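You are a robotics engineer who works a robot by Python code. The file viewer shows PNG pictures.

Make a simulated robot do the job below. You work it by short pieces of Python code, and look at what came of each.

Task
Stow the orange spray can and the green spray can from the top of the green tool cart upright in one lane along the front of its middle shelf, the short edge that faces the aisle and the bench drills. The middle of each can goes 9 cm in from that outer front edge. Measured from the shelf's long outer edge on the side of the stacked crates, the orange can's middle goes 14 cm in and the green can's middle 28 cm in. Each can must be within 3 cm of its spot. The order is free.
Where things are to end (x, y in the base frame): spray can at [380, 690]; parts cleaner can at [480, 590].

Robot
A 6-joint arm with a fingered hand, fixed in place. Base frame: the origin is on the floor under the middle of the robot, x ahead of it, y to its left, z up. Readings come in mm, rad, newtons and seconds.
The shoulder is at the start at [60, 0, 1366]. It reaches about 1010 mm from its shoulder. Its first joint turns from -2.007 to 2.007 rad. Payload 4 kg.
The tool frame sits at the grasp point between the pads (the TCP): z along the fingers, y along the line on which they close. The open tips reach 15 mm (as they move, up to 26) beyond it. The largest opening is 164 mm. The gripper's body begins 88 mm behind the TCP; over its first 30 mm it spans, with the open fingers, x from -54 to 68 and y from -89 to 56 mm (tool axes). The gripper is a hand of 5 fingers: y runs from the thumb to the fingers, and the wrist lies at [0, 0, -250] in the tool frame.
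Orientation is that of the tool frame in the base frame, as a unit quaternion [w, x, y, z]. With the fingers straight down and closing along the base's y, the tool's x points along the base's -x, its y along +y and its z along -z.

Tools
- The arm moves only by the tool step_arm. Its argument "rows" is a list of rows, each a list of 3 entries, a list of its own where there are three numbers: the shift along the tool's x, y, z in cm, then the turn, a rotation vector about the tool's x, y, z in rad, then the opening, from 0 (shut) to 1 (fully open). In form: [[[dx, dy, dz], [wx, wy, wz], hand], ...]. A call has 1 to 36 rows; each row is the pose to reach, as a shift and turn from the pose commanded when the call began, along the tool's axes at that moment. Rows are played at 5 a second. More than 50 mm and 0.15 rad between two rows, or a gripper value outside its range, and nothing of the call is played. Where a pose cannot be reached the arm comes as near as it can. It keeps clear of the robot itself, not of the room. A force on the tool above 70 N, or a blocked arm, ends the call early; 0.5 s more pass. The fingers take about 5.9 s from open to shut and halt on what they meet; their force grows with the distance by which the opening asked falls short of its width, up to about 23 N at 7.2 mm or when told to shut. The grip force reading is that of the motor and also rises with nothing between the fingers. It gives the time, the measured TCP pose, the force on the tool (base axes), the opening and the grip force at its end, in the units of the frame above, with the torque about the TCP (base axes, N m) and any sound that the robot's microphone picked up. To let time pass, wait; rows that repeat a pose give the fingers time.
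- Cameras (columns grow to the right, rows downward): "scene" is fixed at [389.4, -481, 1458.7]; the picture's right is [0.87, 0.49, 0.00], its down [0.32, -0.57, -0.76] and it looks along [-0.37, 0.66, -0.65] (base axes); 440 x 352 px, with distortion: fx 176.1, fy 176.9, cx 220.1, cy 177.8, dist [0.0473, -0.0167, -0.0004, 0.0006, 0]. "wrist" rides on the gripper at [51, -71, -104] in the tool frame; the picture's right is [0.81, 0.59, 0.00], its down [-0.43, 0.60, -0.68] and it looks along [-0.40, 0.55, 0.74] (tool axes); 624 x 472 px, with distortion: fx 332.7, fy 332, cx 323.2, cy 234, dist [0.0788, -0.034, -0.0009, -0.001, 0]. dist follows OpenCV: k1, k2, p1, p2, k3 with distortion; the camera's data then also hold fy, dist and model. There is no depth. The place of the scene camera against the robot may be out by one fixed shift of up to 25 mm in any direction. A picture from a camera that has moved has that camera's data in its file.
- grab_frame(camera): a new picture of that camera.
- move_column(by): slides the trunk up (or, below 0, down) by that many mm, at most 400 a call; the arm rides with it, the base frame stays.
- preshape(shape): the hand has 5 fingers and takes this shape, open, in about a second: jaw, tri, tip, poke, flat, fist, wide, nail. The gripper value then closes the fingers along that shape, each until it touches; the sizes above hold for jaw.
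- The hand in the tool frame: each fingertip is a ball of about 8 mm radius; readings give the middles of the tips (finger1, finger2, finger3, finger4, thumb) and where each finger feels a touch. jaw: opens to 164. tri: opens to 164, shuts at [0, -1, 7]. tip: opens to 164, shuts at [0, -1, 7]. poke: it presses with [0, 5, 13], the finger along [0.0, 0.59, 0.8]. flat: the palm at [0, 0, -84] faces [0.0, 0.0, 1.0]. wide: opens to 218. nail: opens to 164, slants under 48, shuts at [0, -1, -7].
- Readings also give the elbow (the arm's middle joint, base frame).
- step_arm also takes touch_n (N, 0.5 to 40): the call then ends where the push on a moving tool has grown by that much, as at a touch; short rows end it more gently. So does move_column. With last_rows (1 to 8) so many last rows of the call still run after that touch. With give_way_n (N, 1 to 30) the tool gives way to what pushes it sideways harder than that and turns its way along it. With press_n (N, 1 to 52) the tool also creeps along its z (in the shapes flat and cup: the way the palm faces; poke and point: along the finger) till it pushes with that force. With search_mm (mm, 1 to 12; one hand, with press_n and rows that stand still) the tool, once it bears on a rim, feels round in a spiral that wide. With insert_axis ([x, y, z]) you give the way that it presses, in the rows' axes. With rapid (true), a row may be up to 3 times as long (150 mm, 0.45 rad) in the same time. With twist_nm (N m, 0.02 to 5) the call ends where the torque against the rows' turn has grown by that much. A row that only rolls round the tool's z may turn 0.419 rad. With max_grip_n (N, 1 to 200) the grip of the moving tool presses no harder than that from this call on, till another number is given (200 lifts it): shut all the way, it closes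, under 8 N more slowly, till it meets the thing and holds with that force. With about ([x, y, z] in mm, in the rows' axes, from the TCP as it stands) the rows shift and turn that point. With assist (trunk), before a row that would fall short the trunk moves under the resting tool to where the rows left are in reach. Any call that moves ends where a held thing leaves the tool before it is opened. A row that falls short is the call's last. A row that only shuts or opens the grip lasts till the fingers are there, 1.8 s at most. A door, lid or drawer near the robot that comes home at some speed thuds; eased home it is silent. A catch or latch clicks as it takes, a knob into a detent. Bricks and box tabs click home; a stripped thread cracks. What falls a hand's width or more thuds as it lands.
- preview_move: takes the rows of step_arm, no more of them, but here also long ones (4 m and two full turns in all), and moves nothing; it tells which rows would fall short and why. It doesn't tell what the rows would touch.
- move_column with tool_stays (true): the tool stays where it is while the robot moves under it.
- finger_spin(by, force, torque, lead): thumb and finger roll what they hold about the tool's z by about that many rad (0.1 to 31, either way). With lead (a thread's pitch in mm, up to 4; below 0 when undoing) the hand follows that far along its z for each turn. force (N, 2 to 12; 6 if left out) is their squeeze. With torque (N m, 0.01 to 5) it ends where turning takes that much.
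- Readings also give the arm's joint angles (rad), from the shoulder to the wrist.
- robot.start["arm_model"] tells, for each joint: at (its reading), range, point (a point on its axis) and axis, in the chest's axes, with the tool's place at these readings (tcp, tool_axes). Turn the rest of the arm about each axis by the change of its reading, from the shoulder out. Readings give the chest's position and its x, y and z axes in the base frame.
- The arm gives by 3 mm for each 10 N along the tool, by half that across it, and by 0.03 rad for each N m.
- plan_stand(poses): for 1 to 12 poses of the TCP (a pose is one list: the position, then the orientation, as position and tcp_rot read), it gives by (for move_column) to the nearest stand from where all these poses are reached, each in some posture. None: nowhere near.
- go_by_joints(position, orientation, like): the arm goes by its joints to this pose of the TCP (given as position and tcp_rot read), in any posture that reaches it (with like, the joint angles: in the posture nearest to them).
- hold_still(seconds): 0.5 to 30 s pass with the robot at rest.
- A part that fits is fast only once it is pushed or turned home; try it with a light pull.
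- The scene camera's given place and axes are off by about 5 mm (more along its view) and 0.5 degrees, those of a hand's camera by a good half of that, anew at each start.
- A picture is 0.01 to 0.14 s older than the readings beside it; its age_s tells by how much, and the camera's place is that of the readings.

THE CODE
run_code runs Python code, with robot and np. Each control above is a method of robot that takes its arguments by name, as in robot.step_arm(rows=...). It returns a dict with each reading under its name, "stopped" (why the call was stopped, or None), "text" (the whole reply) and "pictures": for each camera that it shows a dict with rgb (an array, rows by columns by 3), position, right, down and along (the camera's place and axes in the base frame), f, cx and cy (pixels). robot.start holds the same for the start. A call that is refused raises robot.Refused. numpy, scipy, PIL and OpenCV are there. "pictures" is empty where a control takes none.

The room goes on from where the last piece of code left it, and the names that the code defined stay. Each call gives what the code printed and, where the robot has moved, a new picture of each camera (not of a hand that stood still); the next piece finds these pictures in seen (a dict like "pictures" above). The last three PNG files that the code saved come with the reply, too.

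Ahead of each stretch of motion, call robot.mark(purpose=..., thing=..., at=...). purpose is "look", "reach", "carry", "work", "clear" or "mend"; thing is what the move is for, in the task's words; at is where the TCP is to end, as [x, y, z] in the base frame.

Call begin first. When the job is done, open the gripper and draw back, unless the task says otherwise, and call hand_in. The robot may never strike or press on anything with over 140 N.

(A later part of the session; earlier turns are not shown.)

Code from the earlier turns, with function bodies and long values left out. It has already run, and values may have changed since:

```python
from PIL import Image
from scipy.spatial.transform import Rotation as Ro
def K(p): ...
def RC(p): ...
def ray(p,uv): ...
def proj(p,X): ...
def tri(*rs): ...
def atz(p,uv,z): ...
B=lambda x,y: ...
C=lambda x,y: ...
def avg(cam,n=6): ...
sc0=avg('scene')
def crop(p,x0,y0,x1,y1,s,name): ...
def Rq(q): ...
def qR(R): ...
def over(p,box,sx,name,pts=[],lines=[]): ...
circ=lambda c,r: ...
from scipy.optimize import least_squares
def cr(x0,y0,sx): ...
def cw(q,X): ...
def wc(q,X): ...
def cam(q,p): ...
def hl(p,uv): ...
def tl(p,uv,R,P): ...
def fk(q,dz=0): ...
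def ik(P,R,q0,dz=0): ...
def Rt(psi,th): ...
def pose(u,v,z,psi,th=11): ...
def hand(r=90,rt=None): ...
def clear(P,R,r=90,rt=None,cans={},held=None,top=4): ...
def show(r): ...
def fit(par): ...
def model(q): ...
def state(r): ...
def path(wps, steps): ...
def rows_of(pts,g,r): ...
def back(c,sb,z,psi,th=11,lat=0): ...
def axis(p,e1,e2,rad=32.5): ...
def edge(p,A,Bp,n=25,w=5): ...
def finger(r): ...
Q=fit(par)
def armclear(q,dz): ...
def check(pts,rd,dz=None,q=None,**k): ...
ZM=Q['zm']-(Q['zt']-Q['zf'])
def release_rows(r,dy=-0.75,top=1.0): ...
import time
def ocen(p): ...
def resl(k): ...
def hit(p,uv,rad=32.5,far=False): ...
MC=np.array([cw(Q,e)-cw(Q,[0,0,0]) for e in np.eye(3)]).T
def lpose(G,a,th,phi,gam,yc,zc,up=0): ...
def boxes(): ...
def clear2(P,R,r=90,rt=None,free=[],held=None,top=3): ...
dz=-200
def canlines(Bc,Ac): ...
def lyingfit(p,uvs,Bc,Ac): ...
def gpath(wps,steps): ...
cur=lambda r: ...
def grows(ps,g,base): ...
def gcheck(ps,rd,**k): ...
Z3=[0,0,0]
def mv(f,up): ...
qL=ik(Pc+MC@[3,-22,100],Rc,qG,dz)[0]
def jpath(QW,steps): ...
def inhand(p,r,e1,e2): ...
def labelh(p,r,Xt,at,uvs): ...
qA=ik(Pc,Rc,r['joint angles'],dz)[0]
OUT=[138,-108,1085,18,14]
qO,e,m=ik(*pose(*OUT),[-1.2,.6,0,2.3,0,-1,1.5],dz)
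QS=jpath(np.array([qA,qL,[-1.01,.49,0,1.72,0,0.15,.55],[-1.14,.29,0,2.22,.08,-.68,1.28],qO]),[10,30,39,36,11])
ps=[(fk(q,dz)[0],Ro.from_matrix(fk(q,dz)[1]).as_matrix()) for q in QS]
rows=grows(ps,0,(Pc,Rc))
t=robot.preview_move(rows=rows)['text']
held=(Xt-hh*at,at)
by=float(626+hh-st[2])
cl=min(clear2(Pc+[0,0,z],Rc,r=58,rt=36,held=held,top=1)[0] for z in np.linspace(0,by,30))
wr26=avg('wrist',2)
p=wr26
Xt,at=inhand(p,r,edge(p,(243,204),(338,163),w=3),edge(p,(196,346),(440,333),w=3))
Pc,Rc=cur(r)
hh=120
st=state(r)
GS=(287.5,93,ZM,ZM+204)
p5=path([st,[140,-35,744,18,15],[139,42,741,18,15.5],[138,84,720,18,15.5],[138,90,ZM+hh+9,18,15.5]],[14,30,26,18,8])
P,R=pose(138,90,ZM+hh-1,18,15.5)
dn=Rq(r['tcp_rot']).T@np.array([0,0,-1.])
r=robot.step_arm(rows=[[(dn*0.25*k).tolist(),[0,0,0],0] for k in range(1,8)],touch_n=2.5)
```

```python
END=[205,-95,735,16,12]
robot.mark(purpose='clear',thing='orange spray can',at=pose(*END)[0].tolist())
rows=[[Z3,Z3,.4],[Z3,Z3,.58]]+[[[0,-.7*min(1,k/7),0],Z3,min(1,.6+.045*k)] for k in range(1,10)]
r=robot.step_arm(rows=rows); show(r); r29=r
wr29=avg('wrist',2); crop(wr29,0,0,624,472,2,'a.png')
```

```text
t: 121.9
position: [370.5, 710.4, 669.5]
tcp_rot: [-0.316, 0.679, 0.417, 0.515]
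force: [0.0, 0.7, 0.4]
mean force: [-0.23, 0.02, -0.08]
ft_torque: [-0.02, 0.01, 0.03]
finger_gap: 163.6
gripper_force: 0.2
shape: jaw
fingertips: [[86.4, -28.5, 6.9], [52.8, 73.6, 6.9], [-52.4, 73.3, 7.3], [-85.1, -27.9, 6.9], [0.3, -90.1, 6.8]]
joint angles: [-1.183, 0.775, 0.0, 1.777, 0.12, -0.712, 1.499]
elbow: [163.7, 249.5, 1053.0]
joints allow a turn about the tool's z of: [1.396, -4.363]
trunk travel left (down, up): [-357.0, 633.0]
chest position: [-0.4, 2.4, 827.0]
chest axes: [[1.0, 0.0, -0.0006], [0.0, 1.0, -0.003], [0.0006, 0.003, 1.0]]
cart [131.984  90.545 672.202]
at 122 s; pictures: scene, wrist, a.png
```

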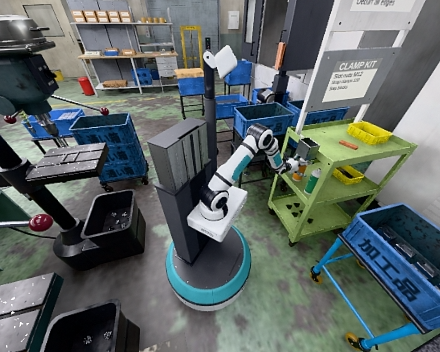

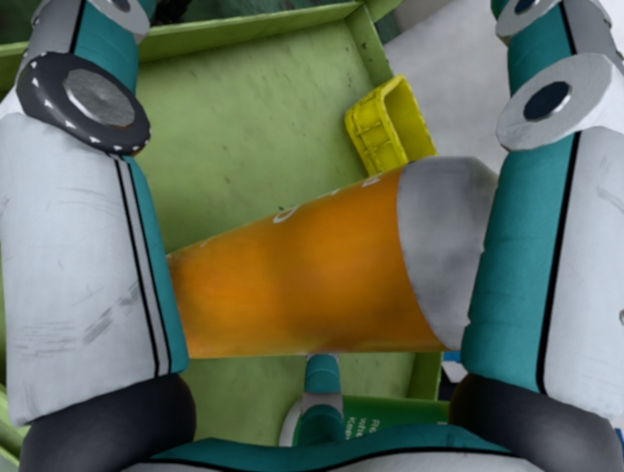

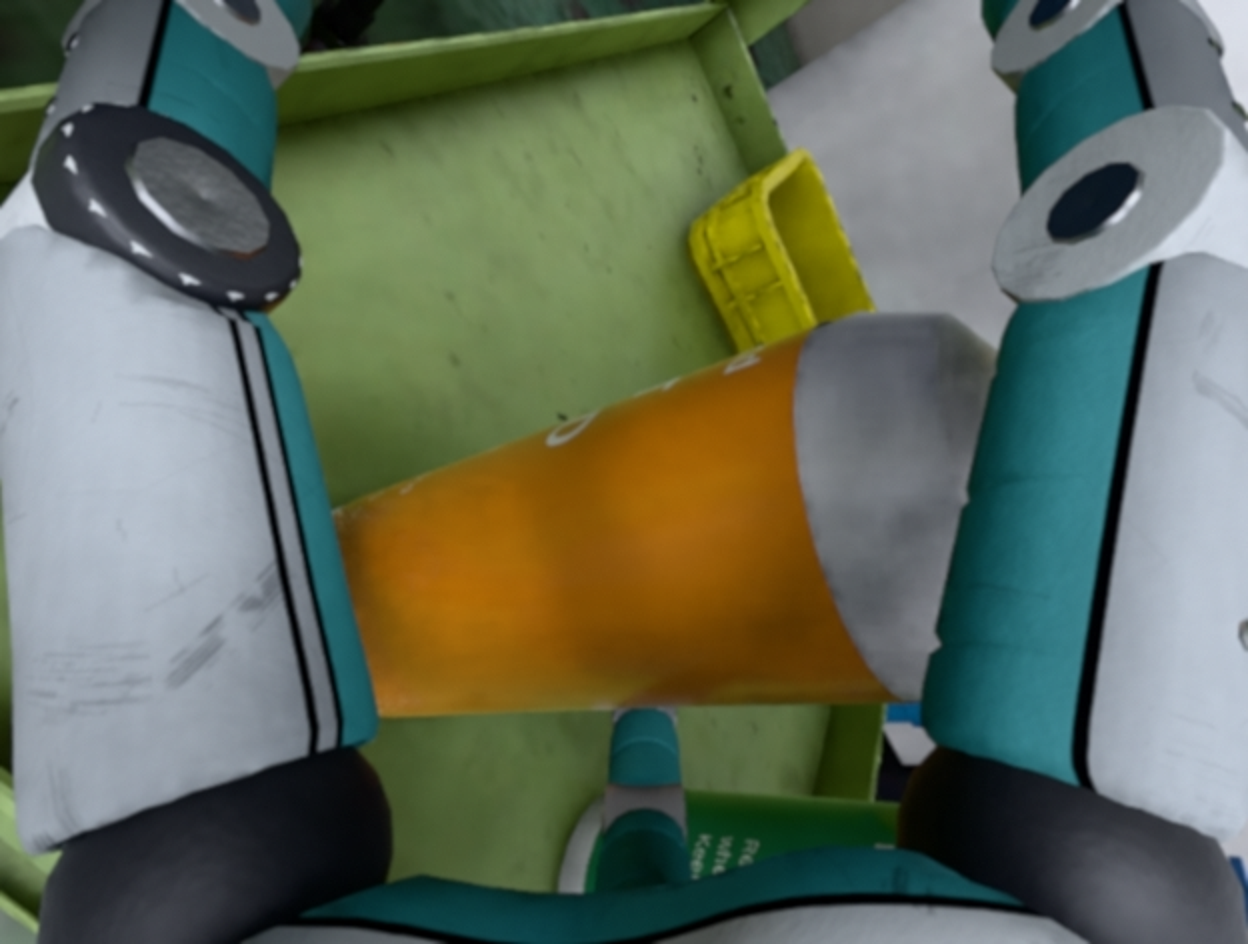

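```python
p=wr29; Xt,at=inhand(p,r,edge(p,(175,252),(398,168),w=3),edge(p,(195,358),(435,351),w=3))
Pc,Rc=cur(r); c=wc(Q,Pc+Rc@Xt); OS=(c[0],c[1],ZM,ZM+183); GP=np.array([0,19.,Xt[2]]); st=state(r); print(st,OS)
END=[205,-125,730,16,13]
p6=path([st,back(OS,28,st[2]+24,18,15.5,lat=1.5),back(OS,62,st[2]+46,18,15,lat=9),back(OS,125,726,17,14,lat=14),END],[6,16,26,34,14])
check(p6,r,cans=dict(g=GS,o=OS))
cs=[c for a in p6 for c in clear(*pose(*a),cans=dict(g=GS,o=OS))]
assert all(c[0]>=(1 if c[1]=='o' else 12) for c in cs)
robot.mark(purpose='clear',thing='orange spray can',at=pose(*END)[0].tolist())
r=robot.step_arm(rows=rows_of(p6,1,r)); show(r); r30=r
time.sleep(1); wr30=avg('wrist',2); sc30=avg('scene',6)
tg=[cw(Q,circ([u,90,z],32.5)) for z in (ZM,ZM+157) for u in (140,280)]
over(cam(Q,wr30),(100,0,520,400),3,'a.png',lines=tg+model(Q)[2:4])
over(cam(Q,sc30),(260,95,420,255),8,'b.png',lines=tg)
Image.fromarray(np.hstack([sc0['rgb'][60:352,220:440],sc30['rgb'][60:352,220:440]])).resize((1540,1022),Image.BICUBIC).save('c.png')
```

```text
edge [-1.8  2.7] mad 0.45
edge [-0.1 -0.3] mad 0.24
axis in tool [  0.     21.42  -13.025] [ 0.964  0.01  -0.266] cart [143.271  91.136 673.023] dir in cart [0.008 0.007 1.   ]
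[140.968  90.391 673.022  17.932  15.655] (np.float64(143.2706049768155), np.float64(91.13649812892528), np.float64(552.726961390199), np.float64(735.726961390199))
[143.  86. 677.  18.  16.] lim 0.71 [(2, 'o', 'f2'), (22, 'midlip', 'f4'), (25, 'legL', 'th')] arm (57, 'box')
[146.  80. 683.  18.  16.] lim 0.7 [(4, 'o', 'f2'), (24, 'legL', 'th'), (24, 'midlip', 'f4')] arm (58, 'box')
[149.  73. 690.  18.  16.] lim 0.7 [(8, 'o', 'f2'), (23, 'legL', 'th'), (26, 'midlip', 'f4')] arm (61, 'box')
[154.  63. 699.  18.  15.] lim 0.68 [(15, 'o', 'f4'), (21, 'legL', 'th'), (27, 'midlip', 'f4')] arm (65, 'box')
[162.  51. 709.  18.  15.] lim 0.63 [(21, 'legL', 'th'), (21, 'o', 'f4'), (32, 'midlip', 'f4')] arm (70, 'box')
[171.  34. 719.  18.  15.] lim 0.56 [(22, 'legL', 'th'), (34, 'midlip', 'f4'), (34, 'o', 'f4')] arm (80, 'box')
[182.  11. 723.  18.  15.] lim 0.47 [(29, 'legL', 'th'), (33, 'g', 'f2'), (36, 'midlip', 'f4')] arm (100, 'box')
[192. -17. 726.  17.  14.] lim 0.38 [(44, 'g', 'f2'), (47, 'legL', 'th'), (48, 'midlip', 'f4')] arm (126, 'box')
[197. -47. 727.  17.  14.] lim 0.28 [(61, 'top', 'f1'), (61, 'toplip', 'f1'), (64, 'box', 'f1')] arm (154, 'box')
[201. -72. 729.  16.  13.] lim 0.21 [(67, 'box', 'f1'), (71, 'top', 'f1'), (71, 'toplip', 'f1')] arm (178, 'box')
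[204. -93. 729.  16.  13.] lim 0.15 [(70, 'box', 'f1'), (85, 'top', 'f1'), (85, 'toplip', 'f1')] arm (199, 'box')
[ 205. -110.  730.   16.   13.] lim 0.1 [(75, 'box', 'f1'), (98, 'top', 'f1'), (98, 'toplip', 'f1')] arm (216, 'box')
[ 205. -125.  730.   16.   13.] lim 0.06 [(78, 'box', 'f2'), (110, 'top', 'f1'), (110, 'toplip', 'f1')] arm (230, 'box')
t: 125.0
position: [265.4, 511.0, 728.6]
tcp_rot: [-0.316, 0.673, 0.399, 0.536]
force: [0.4, 0.7, -0.3]
ft_torque: [-0.02, 0.04, 0.03]
finger_gap: 163.6
gripper_force: 0.0
shape: jaw
fingertips: [[86.4, -28.5, 6.9], [52.8, 73.6, 6.9], [-52.4, 73.3, 7.3], [-85.1, -27.9, 6.9], [0.3, -90.1, 6.8]]
joint angles: [-1.286, 0.293, 0.0, 2.515, 0.251, -1.023, 1.485]
elbow: [99.3, 133.1, 1153.9]
joints allow a turn about the tool's z of: [1.396, -4.363]
trunk travel left (down, up): [-357.0, 633.0]
chest position: [-0.8, 1.9, 828.0]
chest axes: [[1.0, 0.0, -0.0001], [0.0, 1.0, -0.0021], [0.0001, 0.0021, 1.0]]
cart [ 206.882 -125.966  731.578]
at 125 s; pictures: scene, wrist, a.png, b.png, c.png
```

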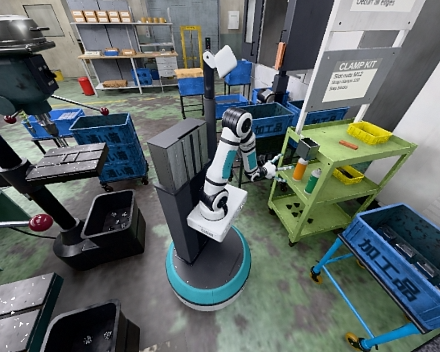

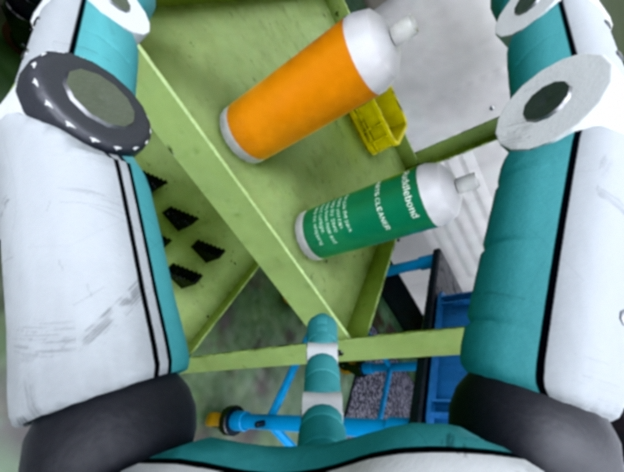

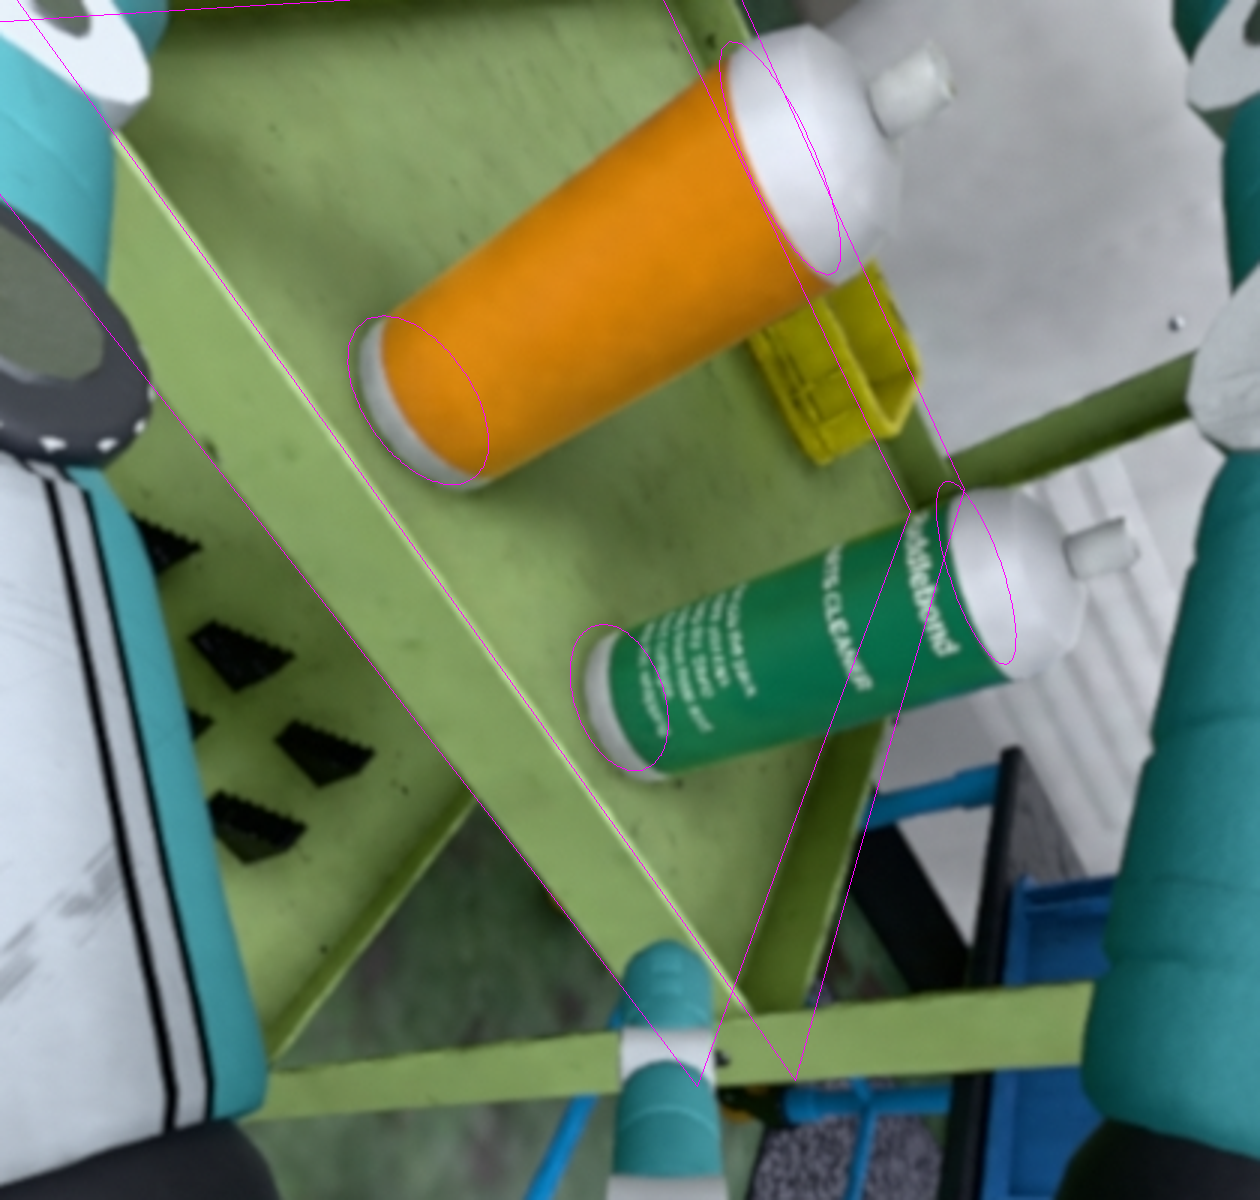

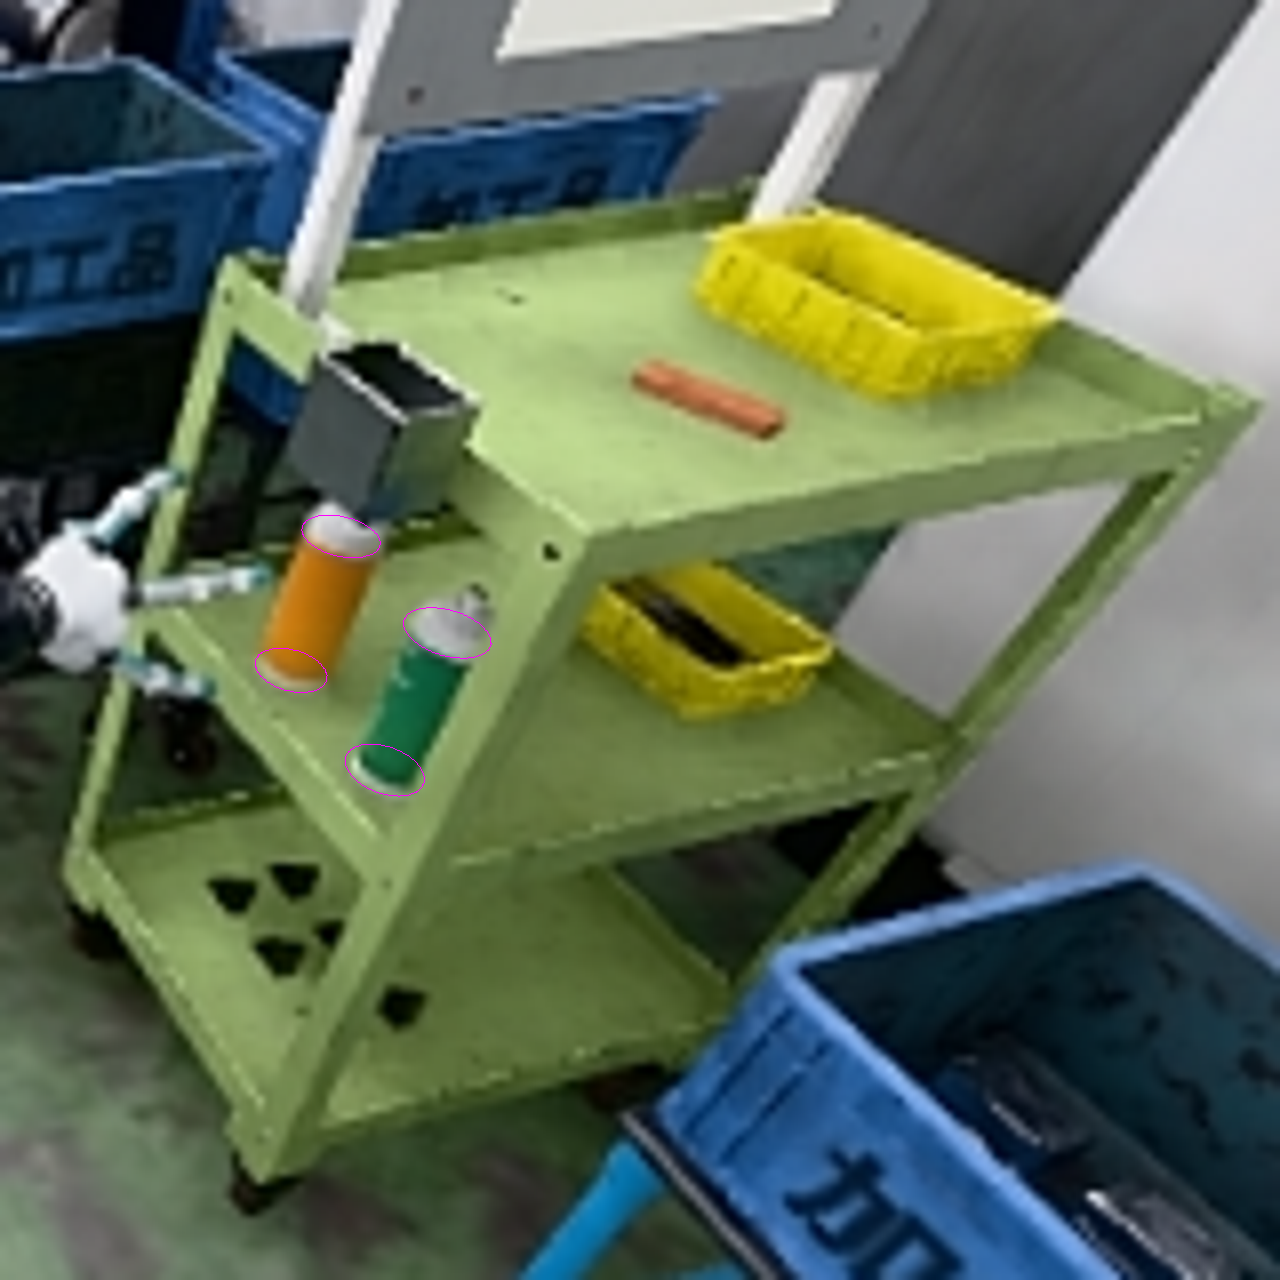

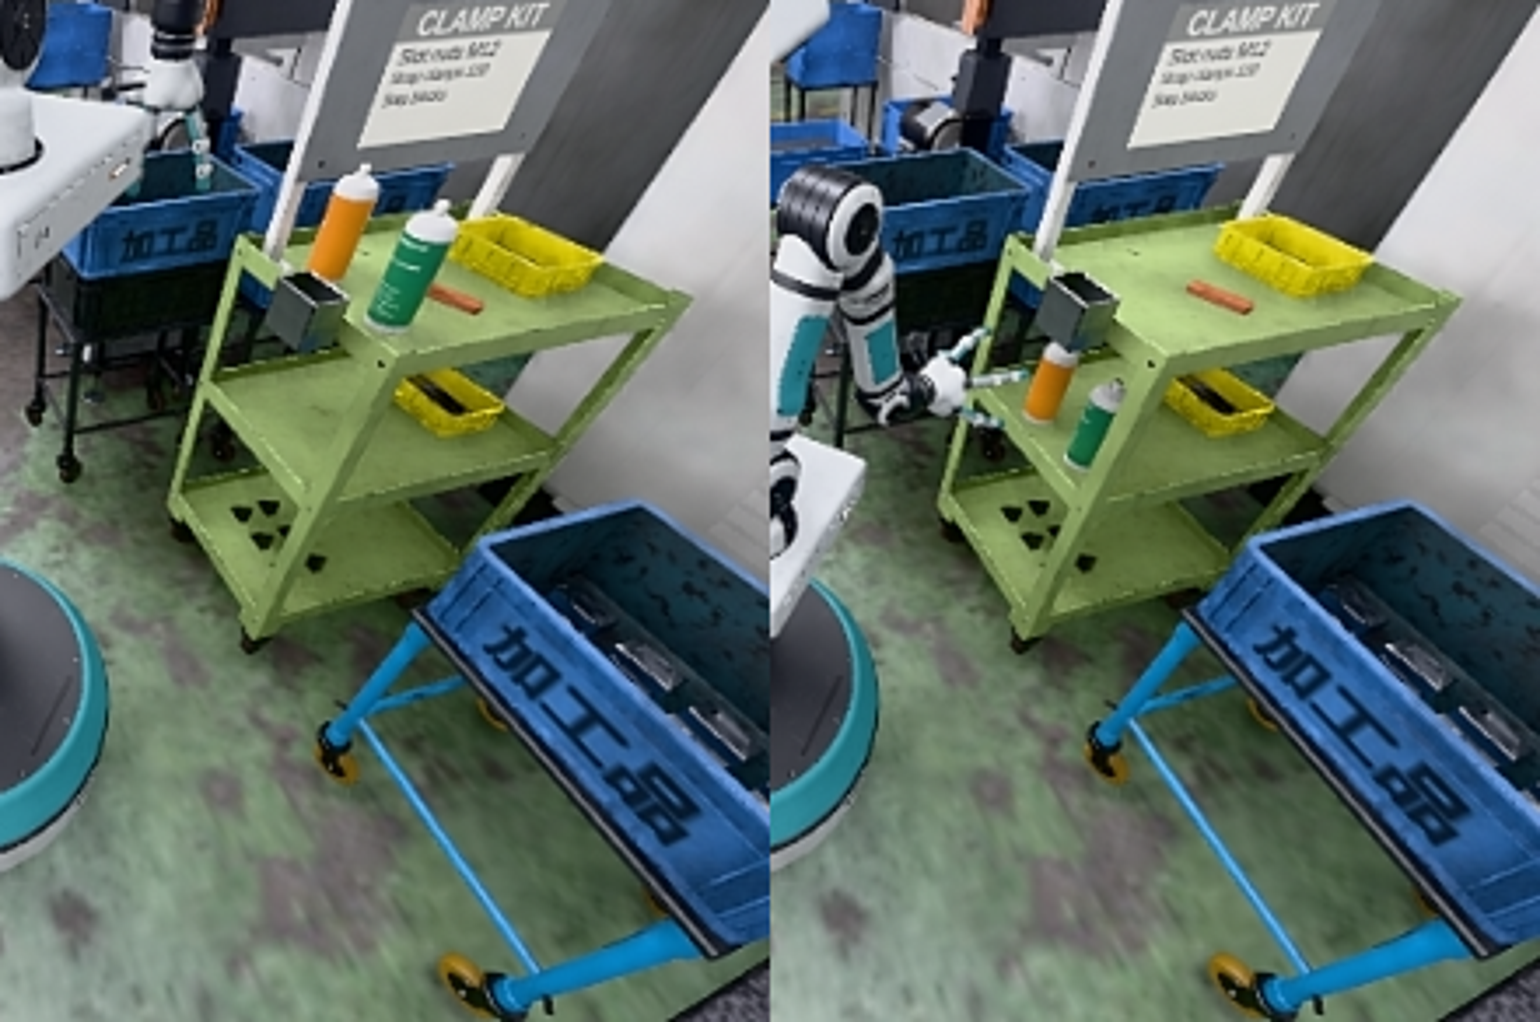

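```python
k_=cr(100,0,3); c30=cam(Q,wr30)
for n,uvs,g in (('orange',[(372,330),(360,375),(395,450),(450,490)],(140,90)),('green',[(600,642),(585,690),(610,755),(650,781)],(280,90))):
    X=np.array([wc(Q,atz(c30,k_(*uv),ZM+1))[:2] for uv in uvs])
    S=least_squares(lambda c:np.linalg.norm(X-c,axis=1)-32.5,g); print(n,S.x.round(1),cw(Q,[*S.x,0])[:2].round(),S.fun.round(1))
```

```text
orange [143.8  92. ] [385. 690.] [ 0.2  0.  -0.3  0.4]
green [288.  93.] [488. 589.] [-0.1  0.4 -0.4  0.2]
at 125 s; pictures: none, as the robot has not moved
```

Request:
hand_in()

```text
Handed in.
```

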